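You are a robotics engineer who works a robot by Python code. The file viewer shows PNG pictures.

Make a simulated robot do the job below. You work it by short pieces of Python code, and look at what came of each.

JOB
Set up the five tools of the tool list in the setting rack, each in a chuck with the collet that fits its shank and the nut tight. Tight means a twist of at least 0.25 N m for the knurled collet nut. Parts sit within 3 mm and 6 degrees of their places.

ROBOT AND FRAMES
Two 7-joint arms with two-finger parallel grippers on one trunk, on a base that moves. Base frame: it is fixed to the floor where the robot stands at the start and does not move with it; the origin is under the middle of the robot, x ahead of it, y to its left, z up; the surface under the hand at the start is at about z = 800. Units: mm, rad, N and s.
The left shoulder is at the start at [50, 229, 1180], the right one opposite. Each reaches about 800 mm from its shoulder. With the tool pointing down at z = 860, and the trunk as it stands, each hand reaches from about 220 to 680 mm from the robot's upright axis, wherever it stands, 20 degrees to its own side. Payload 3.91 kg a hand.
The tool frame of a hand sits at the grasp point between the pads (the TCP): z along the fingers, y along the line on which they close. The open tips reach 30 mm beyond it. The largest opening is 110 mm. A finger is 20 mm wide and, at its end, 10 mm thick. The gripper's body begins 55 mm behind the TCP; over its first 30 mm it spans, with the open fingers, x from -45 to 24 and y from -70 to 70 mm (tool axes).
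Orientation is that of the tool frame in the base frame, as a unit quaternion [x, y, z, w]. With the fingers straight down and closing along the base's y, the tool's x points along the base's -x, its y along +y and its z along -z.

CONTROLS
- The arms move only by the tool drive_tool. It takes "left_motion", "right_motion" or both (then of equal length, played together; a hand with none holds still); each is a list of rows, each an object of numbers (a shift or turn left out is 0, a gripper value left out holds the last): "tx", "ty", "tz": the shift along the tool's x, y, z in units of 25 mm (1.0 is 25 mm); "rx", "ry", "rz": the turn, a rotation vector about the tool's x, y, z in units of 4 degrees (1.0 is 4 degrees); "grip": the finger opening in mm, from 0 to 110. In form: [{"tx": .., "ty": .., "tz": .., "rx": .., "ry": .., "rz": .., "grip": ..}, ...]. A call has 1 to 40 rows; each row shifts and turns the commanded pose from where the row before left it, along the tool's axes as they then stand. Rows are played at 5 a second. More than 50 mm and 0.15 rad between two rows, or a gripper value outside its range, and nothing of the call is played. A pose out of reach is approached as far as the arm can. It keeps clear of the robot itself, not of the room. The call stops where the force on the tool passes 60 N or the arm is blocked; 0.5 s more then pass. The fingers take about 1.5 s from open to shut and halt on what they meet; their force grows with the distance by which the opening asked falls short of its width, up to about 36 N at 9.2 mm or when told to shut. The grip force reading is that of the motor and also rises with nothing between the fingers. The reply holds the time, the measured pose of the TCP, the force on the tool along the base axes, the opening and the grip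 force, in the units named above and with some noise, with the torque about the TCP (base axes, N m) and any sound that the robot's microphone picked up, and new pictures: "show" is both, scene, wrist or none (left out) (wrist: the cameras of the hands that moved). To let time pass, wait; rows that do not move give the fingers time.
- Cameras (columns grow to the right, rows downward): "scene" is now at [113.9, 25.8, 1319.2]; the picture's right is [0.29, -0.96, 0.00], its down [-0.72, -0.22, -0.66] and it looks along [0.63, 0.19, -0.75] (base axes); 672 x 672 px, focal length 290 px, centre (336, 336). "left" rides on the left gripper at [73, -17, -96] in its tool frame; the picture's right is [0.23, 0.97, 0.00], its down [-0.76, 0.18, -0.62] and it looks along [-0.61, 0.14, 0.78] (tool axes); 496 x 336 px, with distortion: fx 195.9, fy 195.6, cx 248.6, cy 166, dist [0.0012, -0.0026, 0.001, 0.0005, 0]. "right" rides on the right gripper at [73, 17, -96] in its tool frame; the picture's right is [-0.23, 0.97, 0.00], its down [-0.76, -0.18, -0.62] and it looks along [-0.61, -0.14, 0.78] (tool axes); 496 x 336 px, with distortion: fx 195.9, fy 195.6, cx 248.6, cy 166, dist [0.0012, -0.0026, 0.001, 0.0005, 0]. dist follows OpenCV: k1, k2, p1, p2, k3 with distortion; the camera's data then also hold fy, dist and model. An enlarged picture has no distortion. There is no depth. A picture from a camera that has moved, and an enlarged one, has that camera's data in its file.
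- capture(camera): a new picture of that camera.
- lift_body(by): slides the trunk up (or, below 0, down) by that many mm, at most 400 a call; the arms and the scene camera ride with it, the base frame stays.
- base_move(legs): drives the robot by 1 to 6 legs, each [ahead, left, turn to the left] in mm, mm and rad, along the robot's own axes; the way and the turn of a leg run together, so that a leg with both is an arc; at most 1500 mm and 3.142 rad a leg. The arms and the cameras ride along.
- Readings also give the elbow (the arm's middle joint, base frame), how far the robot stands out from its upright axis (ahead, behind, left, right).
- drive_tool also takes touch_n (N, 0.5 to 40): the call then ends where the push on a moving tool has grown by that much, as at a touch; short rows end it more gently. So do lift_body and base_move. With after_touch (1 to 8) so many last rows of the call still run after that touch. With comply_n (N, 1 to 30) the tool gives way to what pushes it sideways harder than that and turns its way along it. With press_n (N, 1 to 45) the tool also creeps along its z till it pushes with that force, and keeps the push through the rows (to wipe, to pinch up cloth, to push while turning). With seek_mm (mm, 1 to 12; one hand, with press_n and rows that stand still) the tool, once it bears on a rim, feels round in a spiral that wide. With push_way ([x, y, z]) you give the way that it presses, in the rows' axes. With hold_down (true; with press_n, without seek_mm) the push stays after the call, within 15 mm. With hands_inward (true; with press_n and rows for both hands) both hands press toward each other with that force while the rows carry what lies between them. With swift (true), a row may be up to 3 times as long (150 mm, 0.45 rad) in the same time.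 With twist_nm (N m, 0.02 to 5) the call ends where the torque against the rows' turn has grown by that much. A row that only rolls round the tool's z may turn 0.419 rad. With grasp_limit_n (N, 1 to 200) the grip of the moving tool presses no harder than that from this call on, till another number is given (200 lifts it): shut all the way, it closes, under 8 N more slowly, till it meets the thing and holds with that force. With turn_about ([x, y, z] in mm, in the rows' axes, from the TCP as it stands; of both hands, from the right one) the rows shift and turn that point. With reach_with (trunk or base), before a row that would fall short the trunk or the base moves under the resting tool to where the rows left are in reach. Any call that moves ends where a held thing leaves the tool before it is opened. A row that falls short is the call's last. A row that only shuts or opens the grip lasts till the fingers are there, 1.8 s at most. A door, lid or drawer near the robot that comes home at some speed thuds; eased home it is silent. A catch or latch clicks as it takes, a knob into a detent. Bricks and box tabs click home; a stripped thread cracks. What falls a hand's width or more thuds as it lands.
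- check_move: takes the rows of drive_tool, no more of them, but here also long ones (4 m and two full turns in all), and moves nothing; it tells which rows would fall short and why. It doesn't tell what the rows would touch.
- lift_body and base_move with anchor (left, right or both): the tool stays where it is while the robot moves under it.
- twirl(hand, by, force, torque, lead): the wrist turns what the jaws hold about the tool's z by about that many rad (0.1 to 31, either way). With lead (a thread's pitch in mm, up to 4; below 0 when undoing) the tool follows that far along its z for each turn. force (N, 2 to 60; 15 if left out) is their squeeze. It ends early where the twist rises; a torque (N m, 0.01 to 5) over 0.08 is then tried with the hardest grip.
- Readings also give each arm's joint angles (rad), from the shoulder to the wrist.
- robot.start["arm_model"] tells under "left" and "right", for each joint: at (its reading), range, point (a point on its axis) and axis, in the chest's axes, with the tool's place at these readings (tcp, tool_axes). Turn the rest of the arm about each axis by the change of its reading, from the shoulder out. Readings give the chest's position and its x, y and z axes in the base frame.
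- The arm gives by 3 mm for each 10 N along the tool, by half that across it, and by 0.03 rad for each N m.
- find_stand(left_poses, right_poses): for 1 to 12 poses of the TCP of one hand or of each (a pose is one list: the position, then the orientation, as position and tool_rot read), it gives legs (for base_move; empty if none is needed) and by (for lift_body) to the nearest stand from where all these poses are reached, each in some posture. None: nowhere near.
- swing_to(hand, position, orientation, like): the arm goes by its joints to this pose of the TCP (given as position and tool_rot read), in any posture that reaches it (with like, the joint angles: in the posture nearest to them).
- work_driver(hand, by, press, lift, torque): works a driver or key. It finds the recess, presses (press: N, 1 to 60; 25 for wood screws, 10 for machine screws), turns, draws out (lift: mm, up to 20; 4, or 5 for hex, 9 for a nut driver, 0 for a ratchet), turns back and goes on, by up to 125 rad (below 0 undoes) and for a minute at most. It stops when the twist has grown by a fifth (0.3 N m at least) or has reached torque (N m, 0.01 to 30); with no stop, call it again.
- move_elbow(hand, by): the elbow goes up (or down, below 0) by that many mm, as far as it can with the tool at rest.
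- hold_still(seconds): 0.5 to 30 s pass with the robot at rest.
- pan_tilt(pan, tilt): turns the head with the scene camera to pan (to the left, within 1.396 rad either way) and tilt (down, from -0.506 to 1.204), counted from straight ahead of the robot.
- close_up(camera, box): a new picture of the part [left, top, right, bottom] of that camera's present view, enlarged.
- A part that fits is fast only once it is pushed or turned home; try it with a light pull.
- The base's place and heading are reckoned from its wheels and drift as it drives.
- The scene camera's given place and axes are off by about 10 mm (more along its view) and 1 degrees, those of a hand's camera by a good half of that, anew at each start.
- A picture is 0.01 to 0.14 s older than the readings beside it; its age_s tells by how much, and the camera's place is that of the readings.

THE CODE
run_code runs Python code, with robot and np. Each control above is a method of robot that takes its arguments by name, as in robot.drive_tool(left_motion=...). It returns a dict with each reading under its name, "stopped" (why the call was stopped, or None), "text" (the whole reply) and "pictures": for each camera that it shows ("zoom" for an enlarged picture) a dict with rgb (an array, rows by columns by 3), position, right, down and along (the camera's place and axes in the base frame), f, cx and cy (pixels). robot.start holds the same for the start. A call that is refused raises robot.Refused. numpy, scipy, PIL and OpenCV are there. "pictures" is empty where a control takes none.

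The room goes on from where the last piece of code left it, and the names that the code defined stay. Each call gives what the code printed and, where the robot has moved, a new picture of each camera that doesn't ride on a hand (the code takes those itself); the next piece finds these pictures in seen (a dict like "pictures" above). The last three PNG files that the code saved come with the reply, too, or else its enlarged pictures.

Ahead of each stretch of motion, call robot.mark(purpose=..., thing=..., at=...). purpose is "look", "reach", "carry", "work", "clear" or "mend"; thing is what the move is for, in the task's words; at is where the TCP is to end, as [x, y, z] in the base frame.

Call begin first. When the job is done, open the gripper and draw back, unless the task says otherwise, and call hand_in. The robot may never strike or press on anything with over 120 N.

Request:
begin()

```text
The code runs in /workdir/runs/start0.
clock: 0.0
left_position: [481.6, 275.6, 1151.0]
left_tool_rot: [0.0, 1.0, -0.001, 0.0]
left_force: [0.6, -0.2, -0.2]
left_ft_torque: [-0.02, 0.02, 0.01]
left_finger_gap: 110.0
left_gripper_force: 0.2
left_joint angles: [1.859, 0.859, -1.471, 1.555, -1.381, 1.888, -2.405]
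left_elbow: [261.3, 452.4, 1247.4]
right_position: [402.2, -107.8, 1159.1]
right_tool_rot: [0.002, 1.0, 0.0, 0.0]
right_force: [-0.2, 0.1, 0.9]
right_ft_torque: [0.01, -0.02, -0.01]
right_finger_gap: 109.9
right_gripper_force: 0.1
right_joint angles: [1.89, 0.578, -1.415, 1.81, -1.223, 1.819, -1.841]
right_elbow: [303.1, -384.5, 1267.6]
trunk travel left (down, up): [-400.0, 103.0]
robot x, y, heading: [1.7, 0.2, -0.0]
stands out: [530.0, 295.0, 515.0, 443.0]
chest position: [0.7, -0.1, 1179.3]
chest axes: [[1.0, 0.0, 0.0], [0.0, 1.0, 0.0], [0.0, 0.0, 1.0]]
head pan, tilt: [0.295, 0.845]
at 0 s; pictures: scene
```

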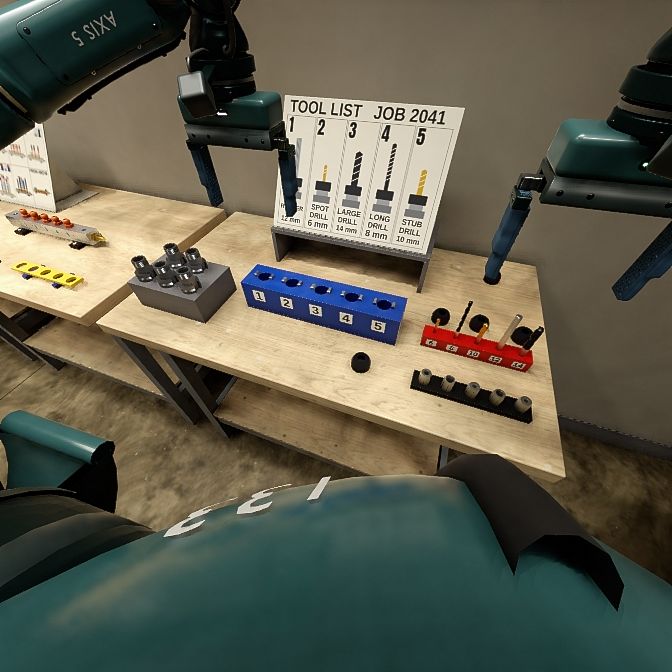

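```python
from PIL import Image
import cv2
def save(p,name,scale=1):
    im=Image.fromarray(p['rgb'])
    if scale!=1: im=im.resize((int(im.width*scale),int(im.height*scale)),Image.LANCZOS)
    im.save(name)
print(robot.start.keys())
S=robot.start['pictures']['scene']
print({k:v for k,v in S.items() if k!='rgb'})
Z={}
for n,b in dict(lst=[265,85,475,295],chk=[115,215,245,345],tools=[400,265,560,425]).items():
    r=robot.close_up(camera='scene',box=b); Z[n]=r['pictures']['zoom']; save(Z[n],n+'.png')
    print({k:v for k,v in Z[n].items() if k!='rgb'},Z[n]['rgb'].shape)
print(robot.start['arm_model'])
```

```text
dict_keys(['stopped', 'text', 'clock', 'left_position', 'left_tool_rot', 'left_force', 'left_ft_torque', 'left_finger_gap', 'left_gripper_force', 'left_joint angles', 'left_elbow', 'right_position', 'right_tool_rot', 'right_force', 'right_ft_torque', 'right_finger_gap', 'right_gripper_force', 'right_joint angles', 'right_elbow', 'trunk travel left (down, up)', 'robot x, y, heading', 'stands out', 'chest position', 'chest axes', 'head pan, tilt', 'pictures', 'arm_model'])
{'position': array([ 113.9,   25.8, 1319.2]), 'right': array([ 0.2915, -0.9566,  0.    ]), 'down': array([-0.7158, -0.2181, -0.6633]), 'along': array([ 0.6345,  0.1933, -0.7483]), 'f': 290.3, 'cx': 336.0, 'cy': 336.0, 'age_s': 0.1}
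{'position': array([ 113.9,   25.8, 1319.2]), 'right': array([ 0.2915, -0.9566,  0.    ]), 'down': array([-0.7158, -0.2181, -0.6633]), 'along': array([ 0.6345,  0.1933, -0.7483]), 'f': 928.9, 'cx': 227.2, 'cy': 803.2, 'age_s': 0.1} (672, 672, 3)
{'position': array([ 113.9,   25.8, 1319.2]), 'right': array([ 0.2915, -0.9566,  0.    ]), 'down': array([-0.7158, -0.2181, -0.6633]), 'along': array([ 0.6345,  0.1933, -0.7483]), 'f': 1500.5, 'cx': 1142.4, 'cy': 625.5, 'age_s': 0.1} (672, 672, 3)
{'position': array([ 113.9,   25.8, 1319.2]), 'right': array([ 0.2915, -0.9566,  0.    ]), 'down': array([-0.7158, -0.2181, -0.6633]), 'along': array([ 0.6345,  0.1933, -0.7483]), 'f': 1219.2, 'cx': -268.8, 'cy': 298.2, 'age_s': 0.1} (672, 672, 3)
{'left': {'at': [1.85825, 0.85888, -1.47061, 1.55544, -1.38021, 1.88792, -2.40419], 'range': [[-1.15192, 2.96706], [-0.40143, 2.56563], [-2.56563, 2.56563], [0.03491, 2.51327], [-2.86234, 2.86234], [-2.00713, 2.00713], [-3.00197, 3.00197]], 'point': [[50.0, 164.6, 0.0], [50.0, 229.0, 0.0], [108.3, 299.4, 17.2], [258.1, 450.7, 63.6], [337.9, 404.8, 97.2], [481.5, 274.5, 160.9], [481.5, 274.6, 105.9]], 'axis': [[0.0, -1.0, 0.0], [-0.2835, 0.0, 0.959], [-0.6265, -0.7571, -0.1852], [0.3548, -0.0654, -0.9327], [-0.7035, 0.6383, -0.3124], [0.6718, 0.7407, 0.0005], [-0.0008, 0.0, 1.0]], 'slides': [False, False, False, False, False, False, False], 'tcp': [481.6, 274.6, -29.1], 'tool_axes': [[-1.0, -0.0007, -0.0008], [-0.0007, 1.0, 0.0], [0.0008, 0.0, -1.0]]}, 'right': {'at': [1.89002, 0.57788, -1.41529, 1.80938, -1.22278, 1.81846, -1.8422], 'range': [[-1.15192, 2.96706], [-0.40143, 2.56563], [-2.56563, 2.56563], [0.03491, 2.51327], [-2.86234, 2.86234], [-2.00713, 2.00713], [-3.00197, 3.00197]], 'point': [[50.0, -164.6, 0.0], [50.0, -229.0, 0.0], [124.0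, -279.8, 24.4], [305.8, -381.8, 87.8], [348.7, -298.9, 118.0], [402.3, -108.6, 168.0], [402.3, -108.5, 113.0]], 'axis': [[0.0, -1.0, 0.0], [0.3138, 0.0, -0.9495], [0.7953, -0.5463, 0.2628], [-0.3903, -0.1297, 0.9115], [0.2628, 0.9331, 0.2454], [-0.9626, 0.2709, 0.0004], [-0.0003, 0.0004, -1.0]], 'slides': [False, False, False, False, False, False, False], 'tcp': [402.2, -108.5, -22.0], 'tool_axes': [[-1.0, 0.003, 0.0003], [0.003, 1.0, 0.0004], [-0.0003, 0.0004, -1.0]]}}
at 0 s; pictures: lst.png, chk.png, tools.png
```

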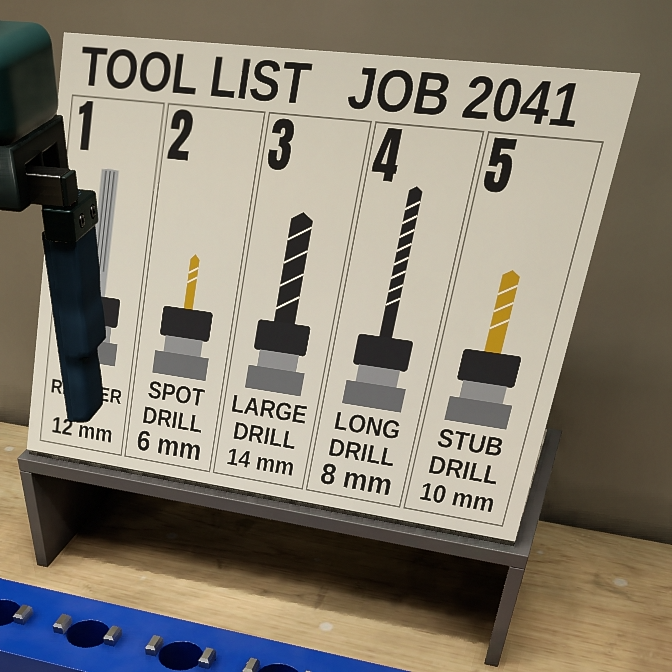

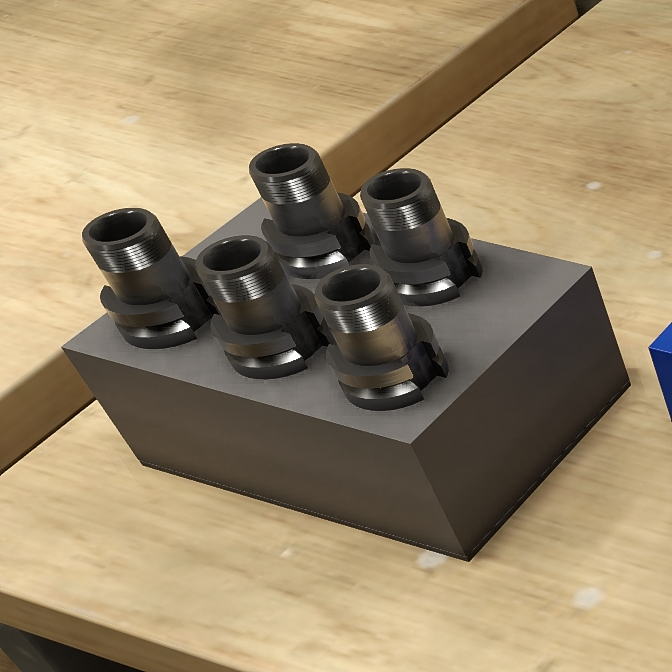

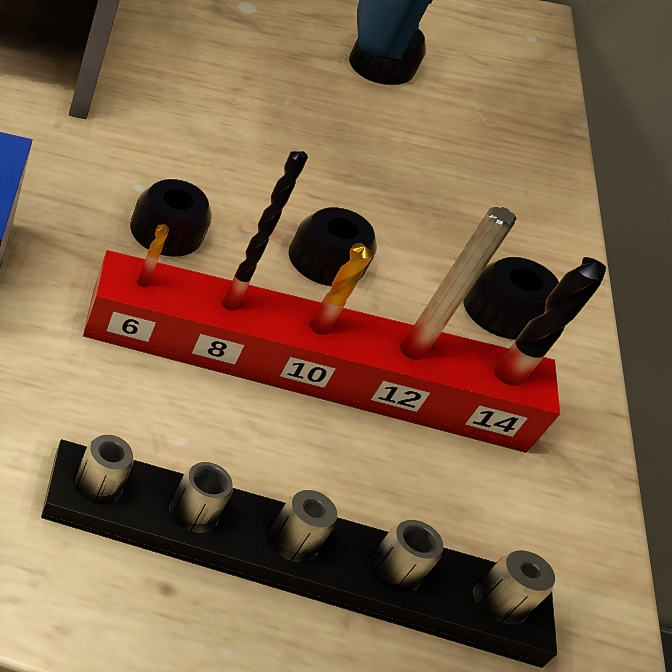

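```python
for n,b in dict(rack=[235,225,415,405],col=[405,325,540,460],nut=[330,330,390,390]).items():
    r=robot.close_up(camera='scene',box=b); Z[n]=r['pictures']['zoom']; save(Z[n],n+'.png')
```

```text
at 0 s; pictures: rack.png, col.png, nut.png
```

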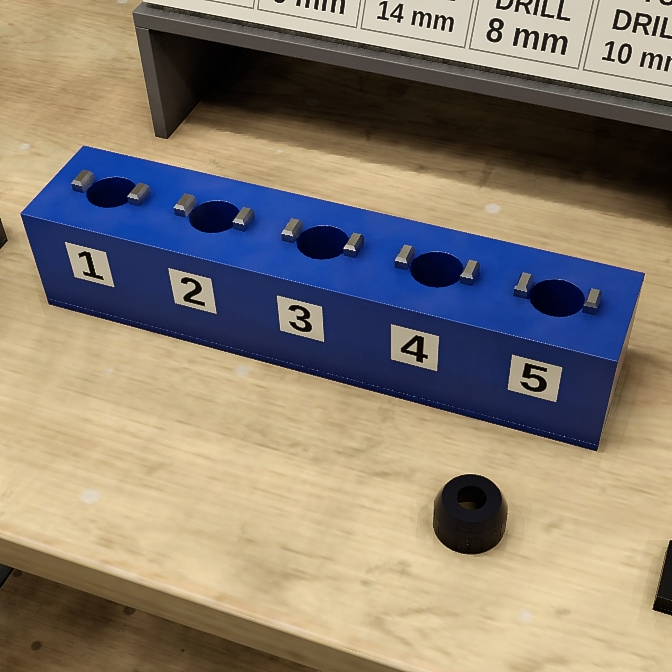

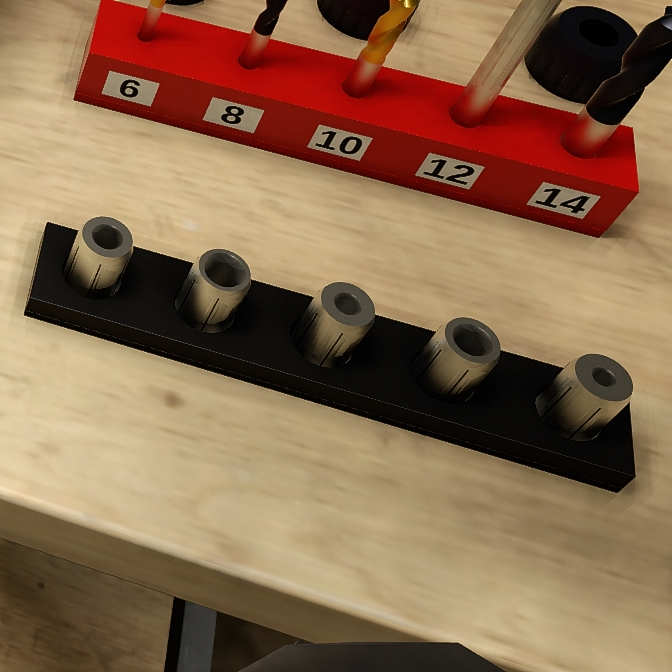

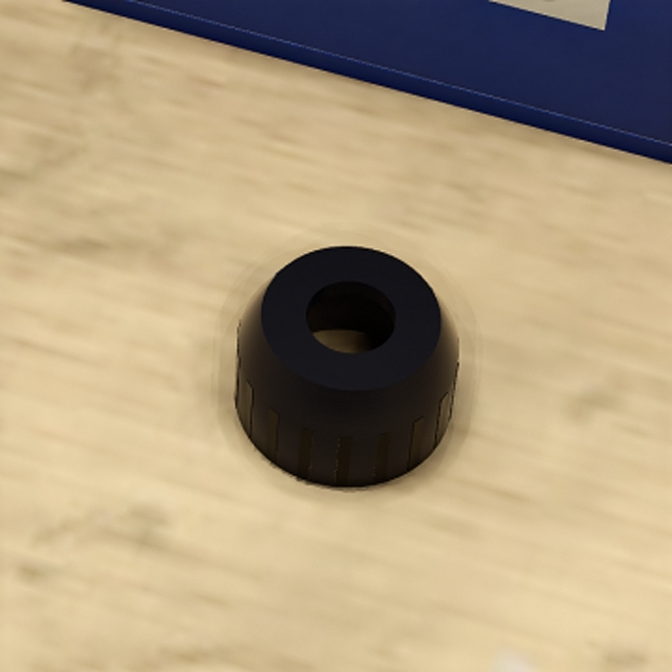

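```python
H={}
for n in ['left','right']:
    r=robot.capture(camera=n); H[n]=r['pictures'][n]; save(H[n],n+'.png',2)
    print({k:v for k,v in H[n].items() if k!='rgb'})
```

```text
{'position': array([ 409.4,  256.6, 1246. ]), 'right': array([-0.2287,  0.9735,  0.0014]), 'down': array([0.7611, 0.1779, 0.6238]), 'along': array([ 0.607 ,  0.1437, -0.7816]), 'f': 195.9, 'cx': 248.6, 'cy': 166.0, 'fy': 195.6, 'dist': array([ 0.0012, -0.0026,  0.001 ,  0.0005,  0.    ]), 'model': 'radial', 'age_s': 0.113}
{'position': array([ 329.9,  -92.1, 1253.4]), 'right': array([0.2281, 0.9737, 0.001 ]), 'down': array([ 0.7615, -0.179 ,  0.6231]), 'along': array([ 0.6068, -0.1414, -0.7822]), 'f': 195.9, 'cx': 248.6, 'cy': 166.0, 'fy': 195.6, 'dist': array([ 0.0012, -0.0026,  0.001 ,  0.0005,  0.    ]), 'model': 'radial', 'age_s': 0.1}
at 0 s; pictures: left.png, right.png
```

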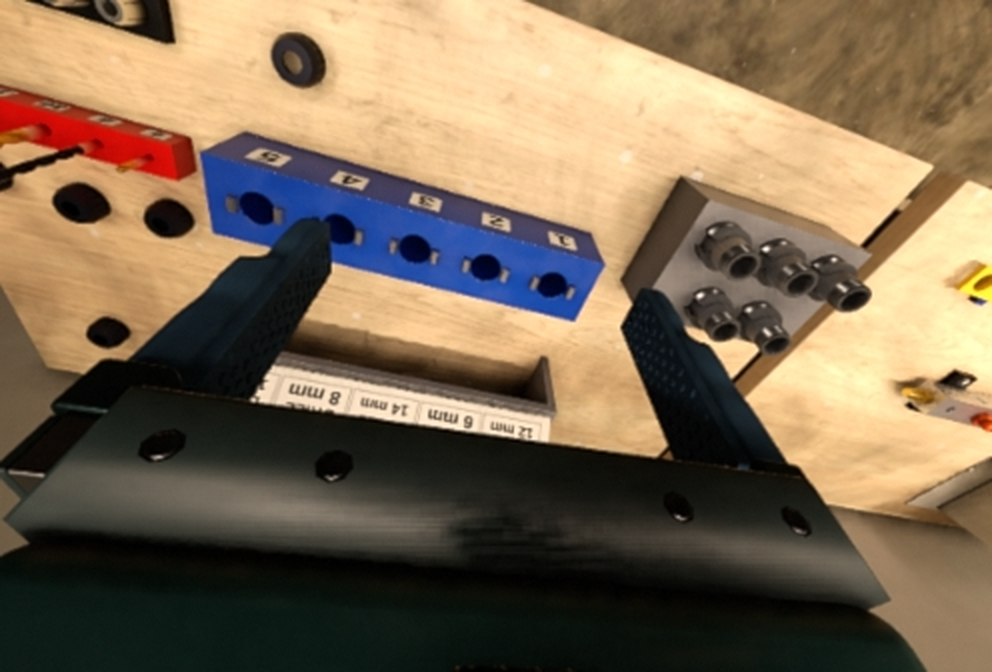

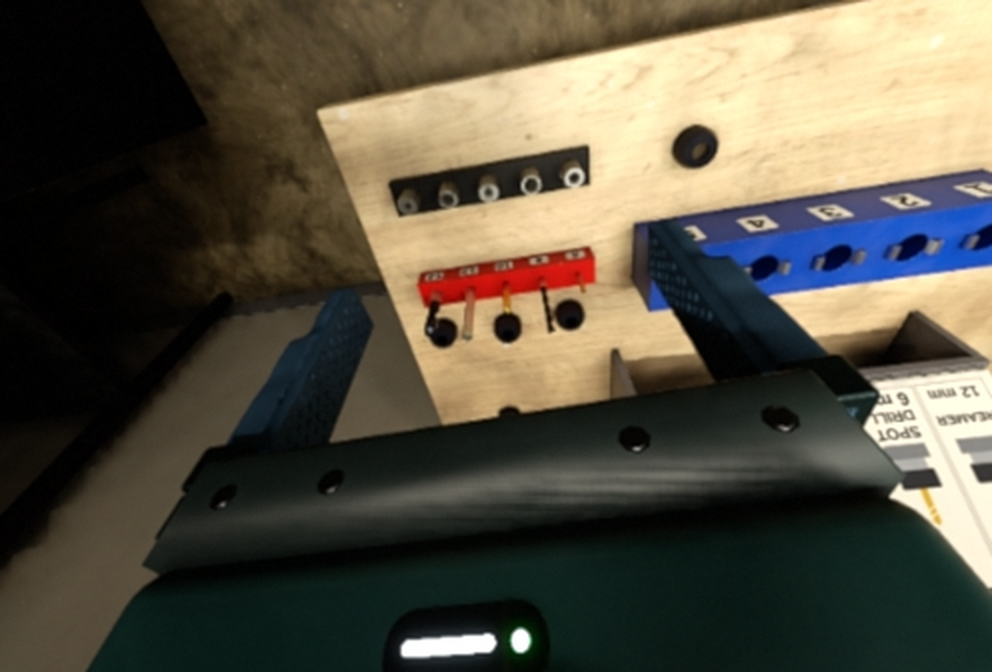

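```python
def ray(p,u,v):
    d=p['along']+p['right']*(u-p['cx'])/p['f']+p['down']*(v-p['cy'])/p.get('fy',p['f'])
    return np.array(p['position'],float), d/np.linalg.norm(d)
def atz(p,u,v,z):
    o,d=ray(p,u,v); return o+d*(z-o[2])/d[2]
def proj(p,X):
    d=np.array(X,float)-p['position']; z=d@p['along']
    return np.stack([p['cx']+p['f']*(d@p['right'])/z,p['cy']+p.get('fy',p['f'])*(d@p['down'])/z],-1)
def tri(*obs):
    A=np.zeros((3,3));b=np.zeros(3);R_=[]
    for p,u,v in obs:
        o,d=ray(p,u,v);M=np.eye(3)-np.outer(d,d);A+=M;b+=M@o;R_.append((o,M))
    X=np.linalg.solve(A,b)
    return X,[round(float(np.linalg.norm(M@(X-o))),1) for o,M in R_]
def zoom(cam,box,name):
    r=robot.close_up(camera=cam,box=[int(round(x)) for x in box]); Z[name]=r['pictures']['zoom']; save(Z[name],name+'.png'); return Z[name]
np.set_printoptions(precision=1,suppress=True)
z=zoom('left',[300,80,450,190],'Lchk');print(z['rgb'].shape,z['f'])
z=zoom('left',[90,50,310,180],'Lrack');print(z['rgb'].shape,z['f'])
z=zoom('right',[185,60,315,190],'Rtools');print(z['rgb'].shape,z['f'])
```

```text
(331, 496, 3) 585.8
(331, 496, 3) 440.4
(331, 496, 3) 496.9
at 0 s; pictures: Lchk.png, Lrack.png, Rtools.png
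```

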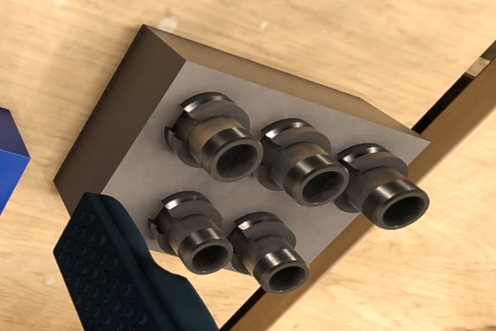

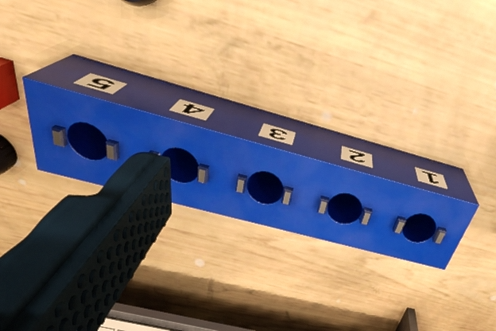

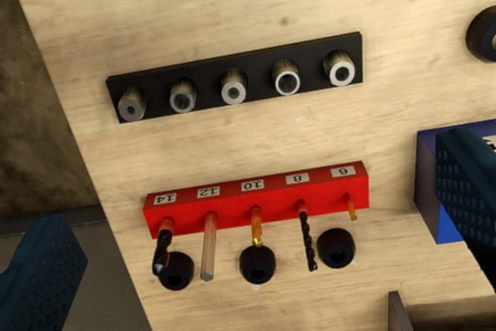

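```python
print('chuck tops')
for a,b in [((355,285),(238,161)),((234,255),(323,187)),((119,227),(404,212)),((397,185),(211,259)),((284,159),(287,279))]:
    print(tri((Z['chk'],*a),(Z['Lchk'],*b)))
print('grey corners')
for a,b in [((411,443),(186,60)),((62,347),(431,141)),((470,560),(144,25)),((631,385),(54,180))]:
    print(tri((Z['chk'],*a),(Z['Lchk'],*b)))
print('rack holes')
for a,b in [((110,192),(420,228)),((214,216),(345,208)),((322,242),(265,187)),((557,298),(86,141))]:
    print(tri((Z['rack'],*a),(Z['Lrack'],*b)))
print('rack corners')
for a,b in [((22,213),(478,205)),((84,146),(444,269)),((618,360),(23,77)),((644,273),(38,170)),((598,449),(73,55))]:
    print(tri((Z['rack'],*a),(Z['Lrack'],*b)))
print('collets')
for a,b in [((107,236),(342,74)),((225,269),(287,83)),((348,301),(234,93)),((473,339),(182,101)),((604,377),(130,109))]:
    print(tri((Z['col'],*a),(Z['Rtools'],*b)))
print('tool tips')
for a,b in [((161,228),(354,218)),((297,155),(313,268)),((361,250),(258,243)),((502,215),(207,278)),((591,266),(158,270))]:
    print(tri((Z['tools'],*a),(Z['Rtools'],*b)))
print('tool feet')
for a,b in [((146,282),(348,198)),((234,303),(302,205)),((323,326),(255,211)),((417,350),(211,217)),((513,374),(167,222))]:
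    print(tri((Z['tools'],*a),(Z['Rtools'],*b)))
print('nuts')
for a,b in [((178,198),(338,257)),((341,227),(258,274)),((526,275),(173,280))]:
    print(tri((Z['tools'],*a),(Z['Rtools'],*b)))
print(tri((Z['nut'],351,317),(H['left'],147,30),(H['right'],349,74.5)))
```

```text
chuck tops
(array([528.7, 509.4, 934.2]), [2.9, 2.9])
(array([532.2, 572.6, 934.4]), [1.9, 1.9])
(array([536.8, 638.1, 933.1]), [1.4, 1.4])
(array([598.2, 536. , 936.2]), [2.6, 2.6])
(array([601.1, 598.1, 937. ]), [1.5, 1.5])
grey corners
(array([493. , 477.8, 881.9]), [2.3, 2.3])
(array([504. , 673. , 882.1]), [1.3, 1.3])
(array([494.7, 479.5, 806.1]), [3.1, 3.1])
(array([630.2, 470.1, 807.7]), [3.0, 3.0])
rack holes
(array([615.5, 364.1, 884.6]), [2.8, 2.8])
(array([611.5, 289.3, 884.3]), [3.3, 3.3])
(array([607.5, 214.9, 883.7]), [3.2, 3.2])
(array([599. ,  64.5, 883.9]), [2.7, 2.7])
rack corners
(array([578.9, 408. , 885.4]), [2.7, 2.7])
(array([656. , 403.3, 885.6]), [2.7, 2.7])
(array([557.8,  22.9, 883.1]), [3.9, 3.9])
(array([637.6,  18.3, 882.4]), [3.1, 3.1])
(array([558.2,  22.4, 805.2]), [3.8, 3.8])
collets
(array([463.6, -46.6, 862.2]), [0.4, 0.4])
(array([459.5, -89.2, 864.8]), [0.8, 0.8])
(array([ 456.3, -131. ,  868. ]), [1.5, 1.5])
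(array([ 452.7, -172.6,  868.3]), [2.1, 2.1])
(array([ 449.2, -214.4,  869.1]), [2.3, 2.3])
tool tips
(array([572.2, -52.6, 899.9]), [1.3, 1.3])
(array([564.9, -93.8, 964.4]), [0.9, 0.9])
(array([ 563. , -135.2,  920.7]), [0.3, 0.3])
(array([ 557.9, -175.8,  960.2]), [1.3, 1.3])
(array([ 551. , -214.7,  947.9]), [1.3, 1.3])
tool feet
(array([573.2, -53.5, 862.8]), [0.7, 0.7])
(array([568.8, -95.4, 865.9]), [1.2, 1.2])
(array([ 566. , -137.8,  865.4]), [0.7, 0.7])
(array([ 560.8, -178.6,  868.3]), [1.5, 1.5])
(array([ 554.7, -218.4,  872.1]), [1.6, 1.6])
nuts
(array([643.1, -67.8, 858.8]), [1.7, 1.7])
(array([ 642.2, -150. ,  862.7]), [0.8, 0.8])
(array([ 620.9, -232.3,  874.1]), [0.3, 0.3])
(array([479.2,  85.1, 827. ]), [6.2, 4.5, 3.4])
at 0 s; pictures: none, as the robot has not moved
```

```python
zoom('scene',[405,355,475,425],'c1');zoom('scene',[465,365,540,440],'c2');zoom('scene',[160,235,220,300],'k1')
```

```text
at 0 s; pictures: c1.png, c2.png, k1.png
```

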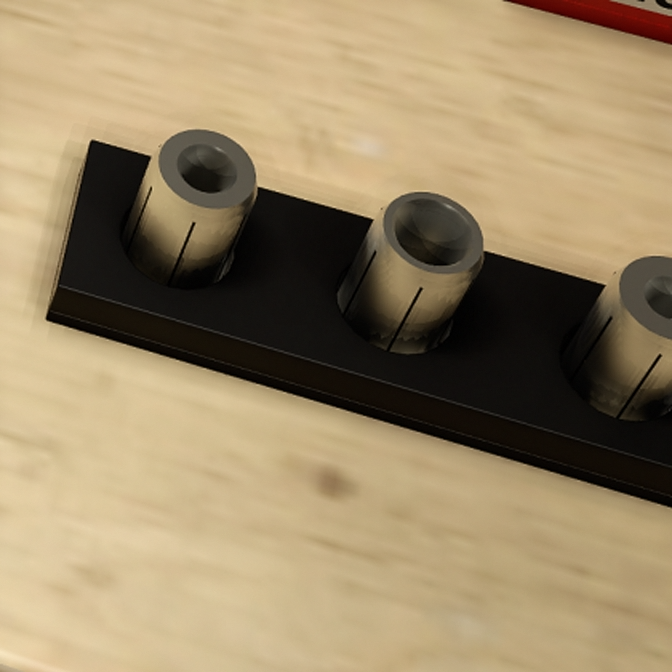

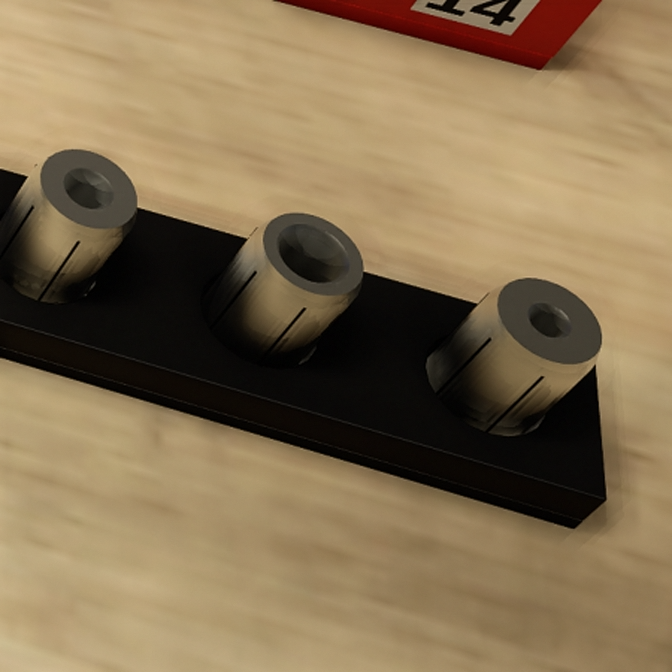

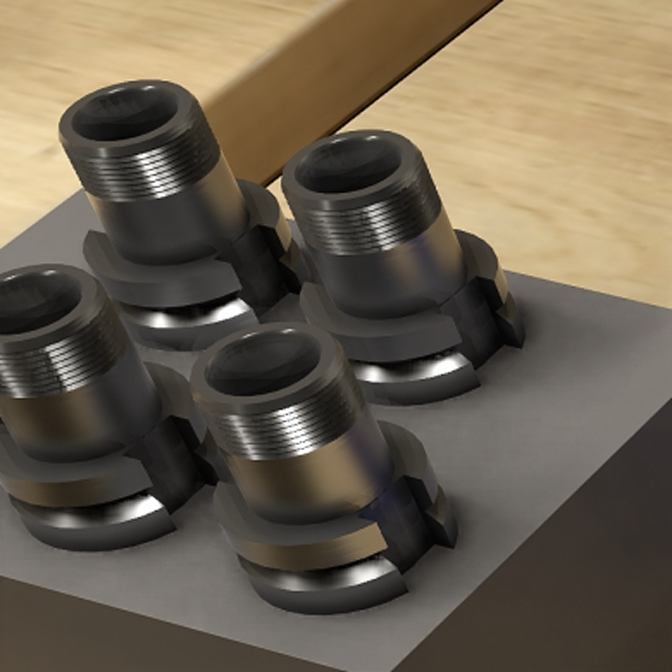

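```python
zoom('scene',[412,285,492,365],'t1');zoom('scene',[475,300,555,380],'t2');zoom('scene',[335,275,405,345],'r1')
```

```text
at 0 s; pictures: t1.png, t2.png, r1.png
```

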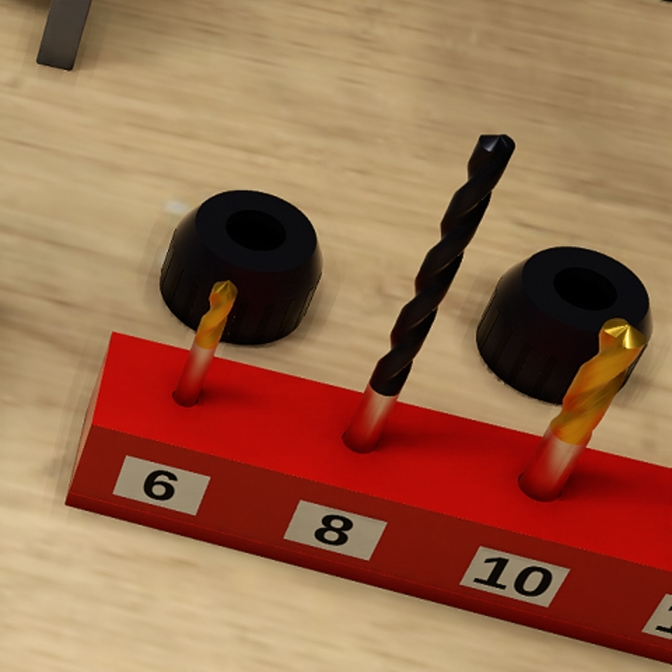

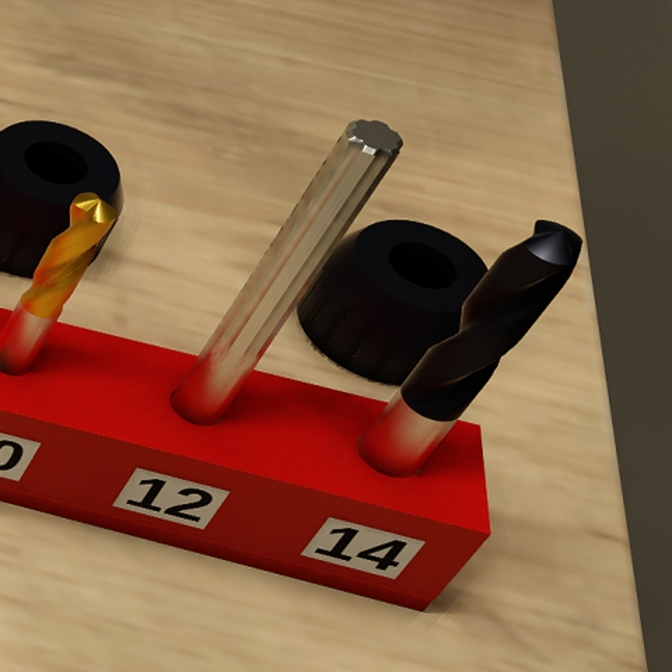

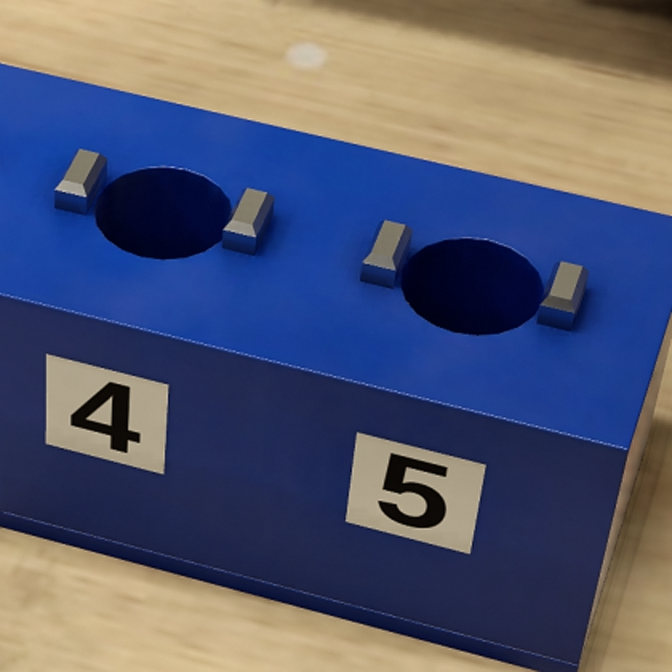

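```python
def height(p,u,v,xy):
    o,d=ray(p,u,v); t=((np.array(xy[:2])-o[:2])@d[:2])/(d[:2]@d[:2]); X=o+d*t
    return X, np.linalg.norm(X[:2]-xy[:2])
T=805
b=atz(Z['t1'],66,503,T);print('red L bottom',b,height(Z['t1'],94,426,b))
b=atz(Z['t2'],425,611,T);print('red R bottom',b,height(Z['t2'],490,533,b))
zr=height(Z['t2'],490,533,b)[0][2]
for n,f,t in [('t1',(185,397),(225,283)),('t1',(361,440),(494,138)),('t1',(542,483),(624,326)),('t2',(198,406),(375,136)),('t2',(390,452),(559,230))]:
    b=atz(Z[n],*f,zr);print('tool',b,height(Z[n],*t,b))
b=atz(Z['c1'],47,320,T);print('strip L',b,height(Z['c1'],58,287,b))
b=atz(Z['c2'],574,528,T);print('strip R',b,height(Z['c2'],606,497,b))
zs=height(Z['c2'],606,497,b)[0][2]
for n,f,t in [('c1',(179,245),(207,168)),('c1',(394,305),(433,232)),('c2',(487,384),(550,321))]:
    b=atz(Z[n],*f,zs);print('collet',b,height(Z[n],*t,b))
def dia(p,a,b,z): return np.linalg.norm(atz(p,*a,z)-atz(p,*b,z))
print('collet top dia',dia(Z['c1'],(159,162),(255,174),843))
b=atz(Z['nut'],346,398,T);print('nut',b,height(Z['nut'],351,317,b),dia(Z['nut'],(235,398),(457,398),T),dia(Z['nut'],(261,317),(441,317),831),dia(Z['nut'],(306,317),(396,317),831))
print('hole',dia(Z['r1'],(402,278),(543,294),884),'keys',atz(Z['r1'],390,237,891),atz(Z['r1'],568,279,891),dia(Z['r1'],(376,251),(398,221),891))
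print('chuck dia',dia(Z['k1'],(192,385),(350,352),934),dia(Z['k1'],(208,378),(322,350),934))
from scipy.spatial.transform import Rotation as Rot
def Rdown(yaw):
    return Rot.from_euler('z',yaw)*Rot.from_quat([0,1,0,0])
def pose(p,yaw=0): return list(map(float,p))+list(map(float,Rdown(yaw).as_quat()))
Lp=[pose(p) for p in [(537,638,920),(601,598,920),(537,638,1020),(601,598,1020),(615,364,1020),(599,64,920),(599,64,1020)]]
Rp=[pose(p) for p in [(615,364,950),(615,364,1080),(449,-214,860),(760,-150,840),(621,-232,840),(479,85,840)]]
print(robot.find_stand(left_poses=Lp)['text'])
print(robot.find_stand(right_poses=Rp)['text'])
print(robot.find_stand(left_poses=Lp,right_poses=Rp)['text'])
print(atz(Z['tools'],388,55,815))
for uv in [(97,323),(565,478),(537,265),(240,212)]: print(atz(S,*uv,805))
```

```text
red L bottom [580.1 -34.2 805. ] (array([580. , -34.7, 837. ]), np.float64(0.483475526533862))
red R bottom [ 567.6 -257.9  805. ] (array([ 567.8, -257.6,  838. ]), np.float64(0.32769963157589094))
tool [596.6 -56.8 838. ] (array([596.8, -56.1, 880.7]), np.float64(0.6377306076145817))
tool [ 594.5 -102.2  838. ] (array([ 594.9, -100.8,  942.7]), np.float64(1.4514762701614057))
tool [ 592.8 -147.4  838. ] (array([ 593.2, -146.3,  895.7]), np.float64(1.1523365637951468))
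tool [ 589.4 -192.2  838. ] (array([ 589.6, -191.8,  933.8]), np.float64(0.3687242407876562))
tool [ 587.6 -237.2  838. ] (array([ 587.9, -236.8,  918.7]), np.float64(0.4531961318607621))
strip L [457.3 -27.3 805. ] (array([457.4, -27.1, 817.9]), np.float64(0.16933706690870512))
strip R [ 445.2 -249.9  805. ] (array([ 445.4, -249.6,  818.8]), np.float64(0.37401662321475276))
collet [474.6 -50.1 818.8] (array([474.7, -49.5, 846.9]), np.float64(0.6640660149761681))
collet [472.7 -94.3 818.8] (array([472.7, -94.3, 846.3]), np.float64(0.01657815751147512))
collet [ 465.6 -229.1  818.8] (array([ 465.6, -229.2,  845.7]), np.float64(0.08732022762671082))
collet top dia 19.340421197660472
nut [483.7  81.9 805. ] (array([483.6,  82.7, 830.8]), np.float64(0.7170528582045309)) 43.04155815164405 33.81903961555301 16.90951980777648
hole 32.389986841230055 keys [605.5  83.7 891. ] [603.2  42.  891. ] 12.034916092432416
chuck dia 32.01049447770303 23.246762455180942
legs: [[75.0, 150.0, 0.0], [0.0, 0.0, -0.524]]
by: 0.0
legs: [[75.0, 75.0, 0.0], [0.0, 0.0, 1.047]]
by: 0.0
legs: None
by: None
[ 878.7 -202.2  815. ]
[419.1 734.7 805. ]
[ 360.4 -294.4  805. ]
[1001.3 -338.9  805. ]
[1047.1  692.4  805. ]
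at 0 s; pictures: scene
```

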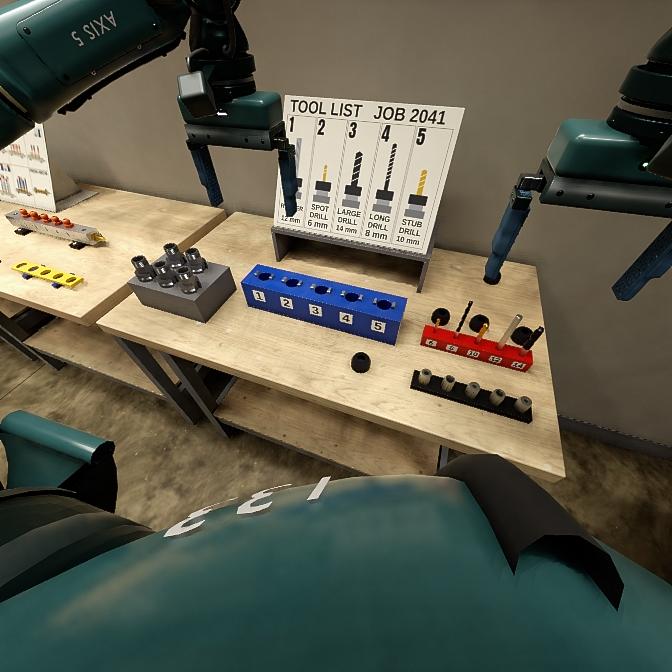

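```python
zoom('scene',[0,300,260,560],'b1');zoom('scene',[160,60,320,220],'g1');zoom('right',[0,0,200,200],'b2')
for z in (100,200,300,400): print(z,atz(S,110,445,z),atz(S,20,412,z),atz(H['right'],102,62,z),atz(H['right'],0,92,z),atz(H['right'],72,0,z))
print('leg',atz(S,232,434,0),atz(S,200,420,0))
```

```text
100 [ 283.6 1072.4  100. ] [ 285.5 1582.9  100. ] [ 362.2 -894.2  100. ] [  363.  -1573.8   100. ] [ 114.4 -854.6  100. ]
200 [269.7 986.5 200. ] [ 271.5 1455.2  200. ] [ 359.4 -824.7  200. ] [  360.1 -1445.4   200. ] [ 133.1 -788.5  200. ]
300 [255.7 900.7 300. ] [ 257.4 1327.5  300. ] [ 356.6 -755.1  300. ] [  357.3 -1316.9   300. ] [ 151.8 -722.4  300. ]
400 [241.8 814.8 400. ] [ 243.3 1199.8  400. ] [ 353.8 -685.6  400. ] [  354.4 -1188.4   400. ] [ 170.5 -656.3  400. ]
leg [505.3 653.2  -0. ] [521.9 837.2   0. ]
at 0 s; pictures: b1.png, g1.png, b2.png
```

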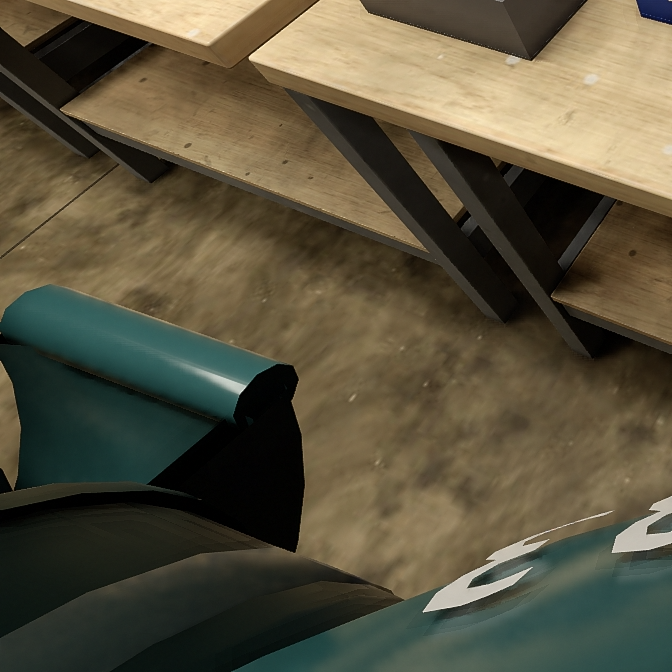

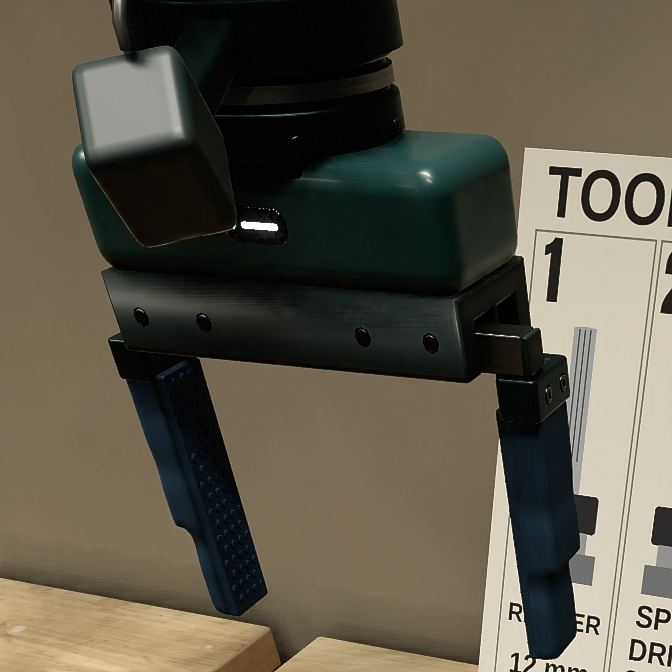

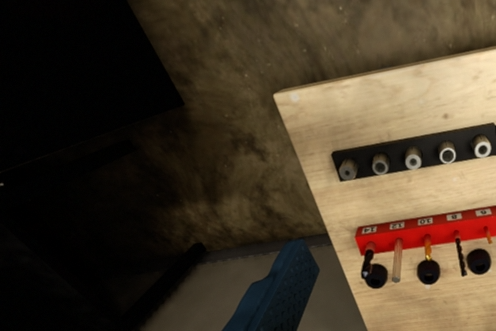

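```python
def atx(p,u,v,x):
    o,d=ray(p,u,v); return o+d*(x-o[0])/d[0]
g=Z['g1']
print('tips',atx(g,232,615,471.6),atx(g,215,607,471.6),atx(g,533,655,471.6))
for x in (457,462,467): print('palm',x,atx(g,127,347,x),atx(g,466,382,x),atx(g,103,268,x),atx(g,455,295,x))
# list homography
zz=zoom('scene',[265,85,475,295],'lst')
for uv in [(28,452),(515,541)]: print(atz(zz,*uv,920))
print(tri((zz,20,458),(H['left'],555/2,412/2)), tri((zz,45,567),(H['left'],543/2,357/2)))
src=np.float32([(65,32),(640,73),(515,541),(28,452)])
a,b=atz(zz,28,452,920),atz(zz,515,541,920)
# board plane: find lean so that sides are perpendicular to bottom edge
from scipy.optimize import minimize_scalar
ex=(b-a)/np.linalg.norm(b-a); n0=np.cross(ex,[0,0,1.])
def onb(u,v,l):
    ez=np.array([0,0,1.])*np.cos(l)-n0*np.sin(l); n=np.cross(ex,ez); o,d=ray(zz,u,v); X=o+d*((a-o)@n)/(d@n); return np.array([(X-a)@ex,(X-a)@ez]),X
l=minimize_scalar(lambda l:(onb(65,32,l)[0][0])**2+(onb(640,73,l)[0][0]-np.linalg.norm(b-a))**2,bounds=(-1,1),method='bounded').x
print(l,onb(65,32,l),onb(640,73,l))
for nm,t,nt in [('12',(110,170),(100,297)),('6',(195,254),(188,310)),('14',(303,212),(284,323)),('8',(416,186),(386,338)),('10',(512,270),(493,353))]:
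    print(nm,onb(*t,l)[0]-onb(*nt,l)[0])
print('nut',onb(463,350,l)[0]-onb(522,357,l)[0],onb(493,353,l)[0]-onb(487,385,l)[0])
for uv in [(215,419),(300,444),(400,470)]:
    print('shelf',[atz(S,*uv,z) for z in (150,200,250)])
```

```text
tips [ 471.6  321.6 1124.9] [ 471.6  327.7 1127. ] [ 471.6  206.5 1126.8]
palm 457 [ 457.   317.  1210.2] [ 457.   208.7 1210.3] [ 457.   316.5 1229.3] [ 457.   208.2 1230.3]
palm 462 [ 462.   321.2 1208.7] [ 462.   211.4 1208.7] [ 462.   320.7 1228. ] [ 462.   210.8 1229. ]
palm 467 [ 467.   325.5 1207.1] [ 467.   214.  1207.1] [ 467.   324.9 1226.7] [ 467.   213.5 1227.8]
[790.  411.7 920. ]
[773.4  -3.7 920. ]
(array([778.8, 417.4, 917.6]), [3.3, 3.3]) (array([786.7, 415.3, 803.7]), [2.6, 2.6])
0.5234105765615725 (array([  0. , 300.8]), array([ 940.3,  405.6, 1180.6])) (array([417., 301.]), array([ 923.7,  -11. , 1180.7]))
12 [-3.  88.3]
6 [-0.5 39.2]
14 [ 0.2 74.9]
8 [-0.6 99.2]
10 [-0.6 54.2]
nut [-42.7  -0.8] [-1.2 21.6]
shelf [array([498.3, 686.1, 150. ]), array([481.8, 657.8, 200. ]), array([465.4, 629.6, 250. ])]
shelf [array([504.1, 297. , 150. ]), array([487.4, 285.4, 200. ]), array([470.7, 273.8, 250. ])]
shelf [array([ 522.3, -105.3,  150. ]), array([504.9, -99.7, 200. ]), array([487.4, -94.1, 250. ])]
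at 0 s; pictures: lst.png
```

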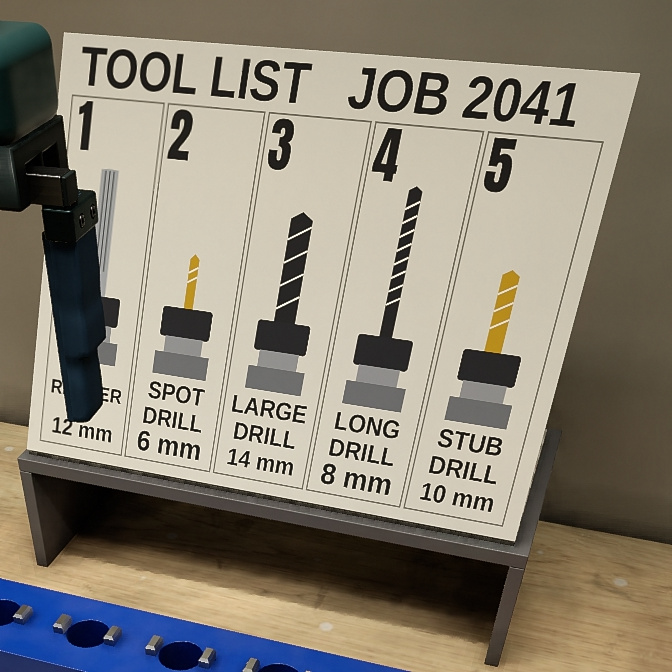

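```python
for x in (620,660,700,740,780,820,880):
    r=robot.find_stand(left_poses=[pose((x,300,960))],right_poses=[pose((x,-200,960))]); print(x,r['legs'],r['by'])
for x in (700,780,880):
    r=robot.find_stand(right_poses=[pose((x,-202,840))]); print('R',x,r['legs'],r['by'])
print(robot.check_move(left_motion=[dict(tx=-4,tz=8)])['text'])
print(robot.check_move(left_motion=[dict(tx=-6,tz=8)])['text'])
print(robot.check_move(left_motion=[dict(tx=-8,tz=8)])['text'])
```

```text
620 [[75.0, 75.0, 0.0]] 0.0
660 [[75.0, 75.0, 0.0]] 0.0
700 [[75.0, 75.0, 0.0]] 0.0
740 None None
780 None None
820 None None
880 None None
R 700 [[75.0, 0.0, 0.0], [0.0, 0.0, 0.524]] 0.0
R 780 [[75.0, -75.0, 0.0], [0.0, 0.0, 1.047]] -100.0
R 880 [[525.0, -600.0, 0.0], [0.0, 0.0, 1.047]] -100.0
every row is in reach
every row is in reach
left hand would fall short: row 1 (row 1: joint 7 at its end (1 is at the shoulder); short by 41.0 mm and 0.0 rad; no clear posture reaches the last pose from here; it does with the base 100.0 mm ahead and 0.0 to the left; it does with the tool turned by [0.367, -0.367, 0.0] rad about the base axes; with reach_with the robot looks for a place from which the rows are in reach)
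at 0 s; pictures: scene
```

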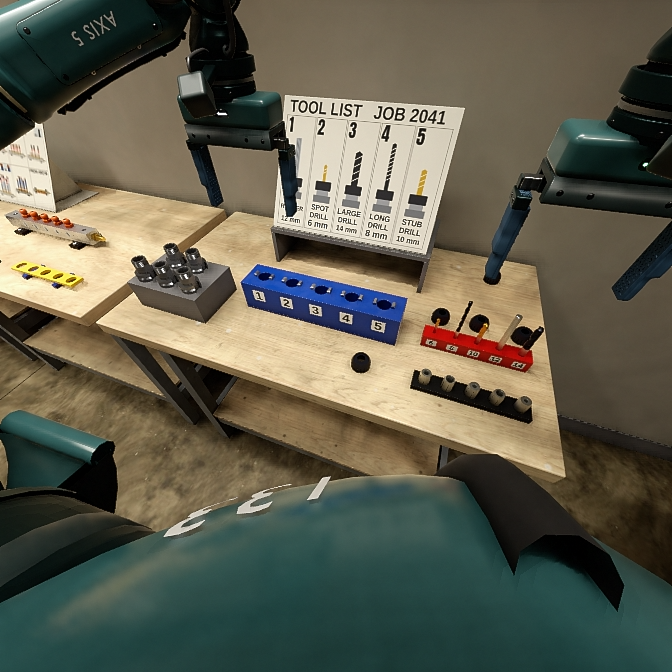

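```python
np.set_printoptions(precision=2,suppress=True)
for i in range(4):
    r=robot.capture(camera='right'); p=r['pictures']['right']
    print(r.keys() if i==0 else '',r.get('right_position'),r.get('right_tool_rot'),p['position'],p['along']*100,p['right']*100)
print(r['text'])
AM=robot.start['arm_model']
def fk(h,q,full=False):
    m=AM[h];R=np.eye(3);t=np.zeros(3);pts=[]
    for i in range(7):
        a=np.array(m['axis'][i]);a/=np.linalg.norm(a);p=np.array(m['point'][i])
        pts.append(R@p+t)
        Ri=Rot.from_rotvec(a*(q[i]-m['at'][i])).as_matrix()
        t=t+R@(p-Ri@p);R=R@Ri
    P=R@np.array(m['tcp'])+t;RR=R@np.array(m['tool_axes']).T
    return (P,RR,pts) if full else (P,RR)
from scipy.optimize import least_squares
def ik(h,P,R,base=(0,0,0),cz=1179.3,q0=None,w=0.5):
    Rb=Rot.from_euler('z',base[2]).as_matrix();Pc=Rb.T@(np.array(P,float)-[base[0],base[1],cz]);Rc=Rb.T@R.as_matrix()
    rg=np.array(AM[h]['range']);q0=np.array(AM[h]['at'] if q0 is None else q0);q0=np.clip(q0,rg[:,0]+.06,rg[:,1]-.06)
    def f(q):
        p,r=fk(h,q);return np.r_[p-Pc,Rot.from_matrix(r@Rc.T).as_rotvec()*300,w*(q-q0)]
    s=least_squares(f,q0,bounds=(rg[:,0]+.05,rg[:,1]-.05))
    return s.x,np.linalg.norm(s.fun[:6])
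d=np.deg2rad
print('left, stand A')
for P in [(529,509,935),(537,638,935),(601,598,935),(601,598,1050),(615,364,935),(599,64,935),(599,64,1040)]:
    for yw in (-3,):
        print(P,*ik('left',P,Rdown(d(yw)),(80,150,0)))
print('right, stand B')
for P in [(615,364,960),(615,364,1080),(599,64,960),(474,-50,865),(465,-229,865),(588,-237,900),(680,-255,830),(484,82,830)]:
    for yw in (-3,87,177):
        print(P,yw,*ik('right',P,Rdown(d(yw)),(80,150,d(35))))
```

```text
dict_keys(['stopped', 'text', 'taken', 'pictures']) None None [ 329.9  -92.1 1253.4] [ 60.68 -14.14 -78.22] [22.81 97.37  0.1 ]
 None None [ 329.9  -92.1 1253.4] [ 60.68 -14.14 -78.22] [22.81 97.37  0.1 ]
 None None [ 329.9  -92.1 1253.4] [ 60.68 -14.14 -78.22] [22.81 97.37  0.1 ]
 None None [ 329.9  -92.1 1253.4] [ 60.68 -14.14 -78.22] [22.81 97.37  0.1 ]
taken
left, stand A
(529, 509, 935) [ 1.51  1.16 -1.67  1.74 -1.62  1.43 -2.61] 0.0009646656282403388
(537, 638, 935) [ 1.59  1.27 -1.77  1.49 -1.57  1.39 -2.95] 12.729814398909841
(601, 598, 935) [ 1.51  1.04 -1.66  1.27 -1.57  1.42 -2.95] 8.733082639296011
(601, 598, 1050) [ 1.67  1.04 -1.53  1.27 -1.57  1.7  -2.95] 9.56013654895509
(615, 364, 935) [ 1.49  0.67 -1.62  1.42 -1.62  1.46 -2.43] 0.000592075850482767
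(599, 64, 935) [ 1.49 -0.15 -1.64  0.89 -1.6   1.48 -2.15] 0.002627078203197187
(599, 64, 1040) [ 1.67 -0.15 -1.56  0.89 -1.49  1.63 -2.15] 0.0026289034780403705
right, stand B
(615, 364, 960) -3 [ 1.56  0.41 -1.66  1.23 -1.55  1.48 -1.66] 0.001004943609468921
(615, 364, 960) 87 [ 1.64  0.46 -1.78  1.45 -1.57  1.39 -2.95] 50.322312182341776
(615, 364, 960) 177 [ 2.09  0.19 -2.52  2.06 -2.38  0.6  -2.95] 241.65183490172694
(615, 364, 1080) -3 [ 1.76  0.4  -1.59  1.19 -1.43  1.68 -1.68] 0.0011757182811766838
(615, 364, 1080) 87 [ 1.66  0.46 -1.43  1.43 -1.57  1.74 -2.95] 56.02180161691545
(615, 364, 1080) 177 [ 2.42  0.12 -2.52  2.19 -2.22  0.51 -2.95] 267.3072669869899
(599, 64, 960) -3 [ 1.59  1.39 -1.69  2.03 -1.61  1.48 -1.84] 0.0014019573048767429
(599, 64, 960) 87 [ 2.24  1.17 -2.52  2.21 -1.69  1.23 -2.95] 74.72616834906724
(599, 64, 960) 177 [ 2.01  0.28 -2.52  2.46 -2.15  1.16 -2.95] 282.8830639479955
(474, -50, 865) -3 [ 1.4   1.87 -1.99  2.4  -1.99  1.16 -1.87] 0.00315878021223485
(474, -50, 865) 87 [-0.44  2.21 -0.6   2.4  -2.07  0.42 -2.95] 0.015156060436185004
(474, -50, 865) 177 [ 1.42  0.38 -2.52  2.46 -2.36  1.51 -2.95] 247.48524001928357
(465, -229, 865) -3 [ 1.43  2.36 -1.99  2.13 -1.77  1.08 -2.67] 0.0031801658896160783
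(465, -229, 865) 87 [-0.27  2.25 -1.29  2.13 -2.65 -0.1  -2.79] 0.007312064232984077
(465, -229, 865) 177 [ 0.8   0.76 -2.52  2.46 -2.81  1.95 -2.95] 333.0475200782011
(588, -237, 900) -3 [ 1.56  2.06 -1.85  1.78 -1.63  1.29 -2.75] 0.00219756074867355
(588, -237, 900) 87 [-0.57  2.37 -1.01  1.78 -2.81 -0.47 -2.38] 0.0062864698176092705
(588, -237, 900) 177 [ 1.07  0.86 -2.52  2.46 -2.75  1.89 -2.95] 409.33391213799365
(680, -255, 830) -3 [ 1.63  1.67 -2.18  1.25 -1.38  1.05 -2.95] 0.02488321987215364
(680, -255, 830) 87 [-1.06  2.19 -0.63  1.25 -2.81 -0.64 -2.24] 0.00943104893861886
(680, -255, 830) 177 [ 0.78  1.02 -2.52  0.08 -2.81 -1.29 -2.95] 267.4123957922905
(484, 82, 830) -3 [ 1.27  1.29 -1.88  2.26 -2.05  1.18 -1.39] 0.0027848989027565193
(484, 82, 830) 87 [ 1.38  1.28 -2.    2.26 -2.04  1.15 -2.95] 0.0027718098311468493
(484, 82, 830) 177 [ 1.7   0.26 -2.52  2.46 -2.31  1.21 -2.95] 184.224919491929
at 0 s; pictures: none, as the robot has not moved
```

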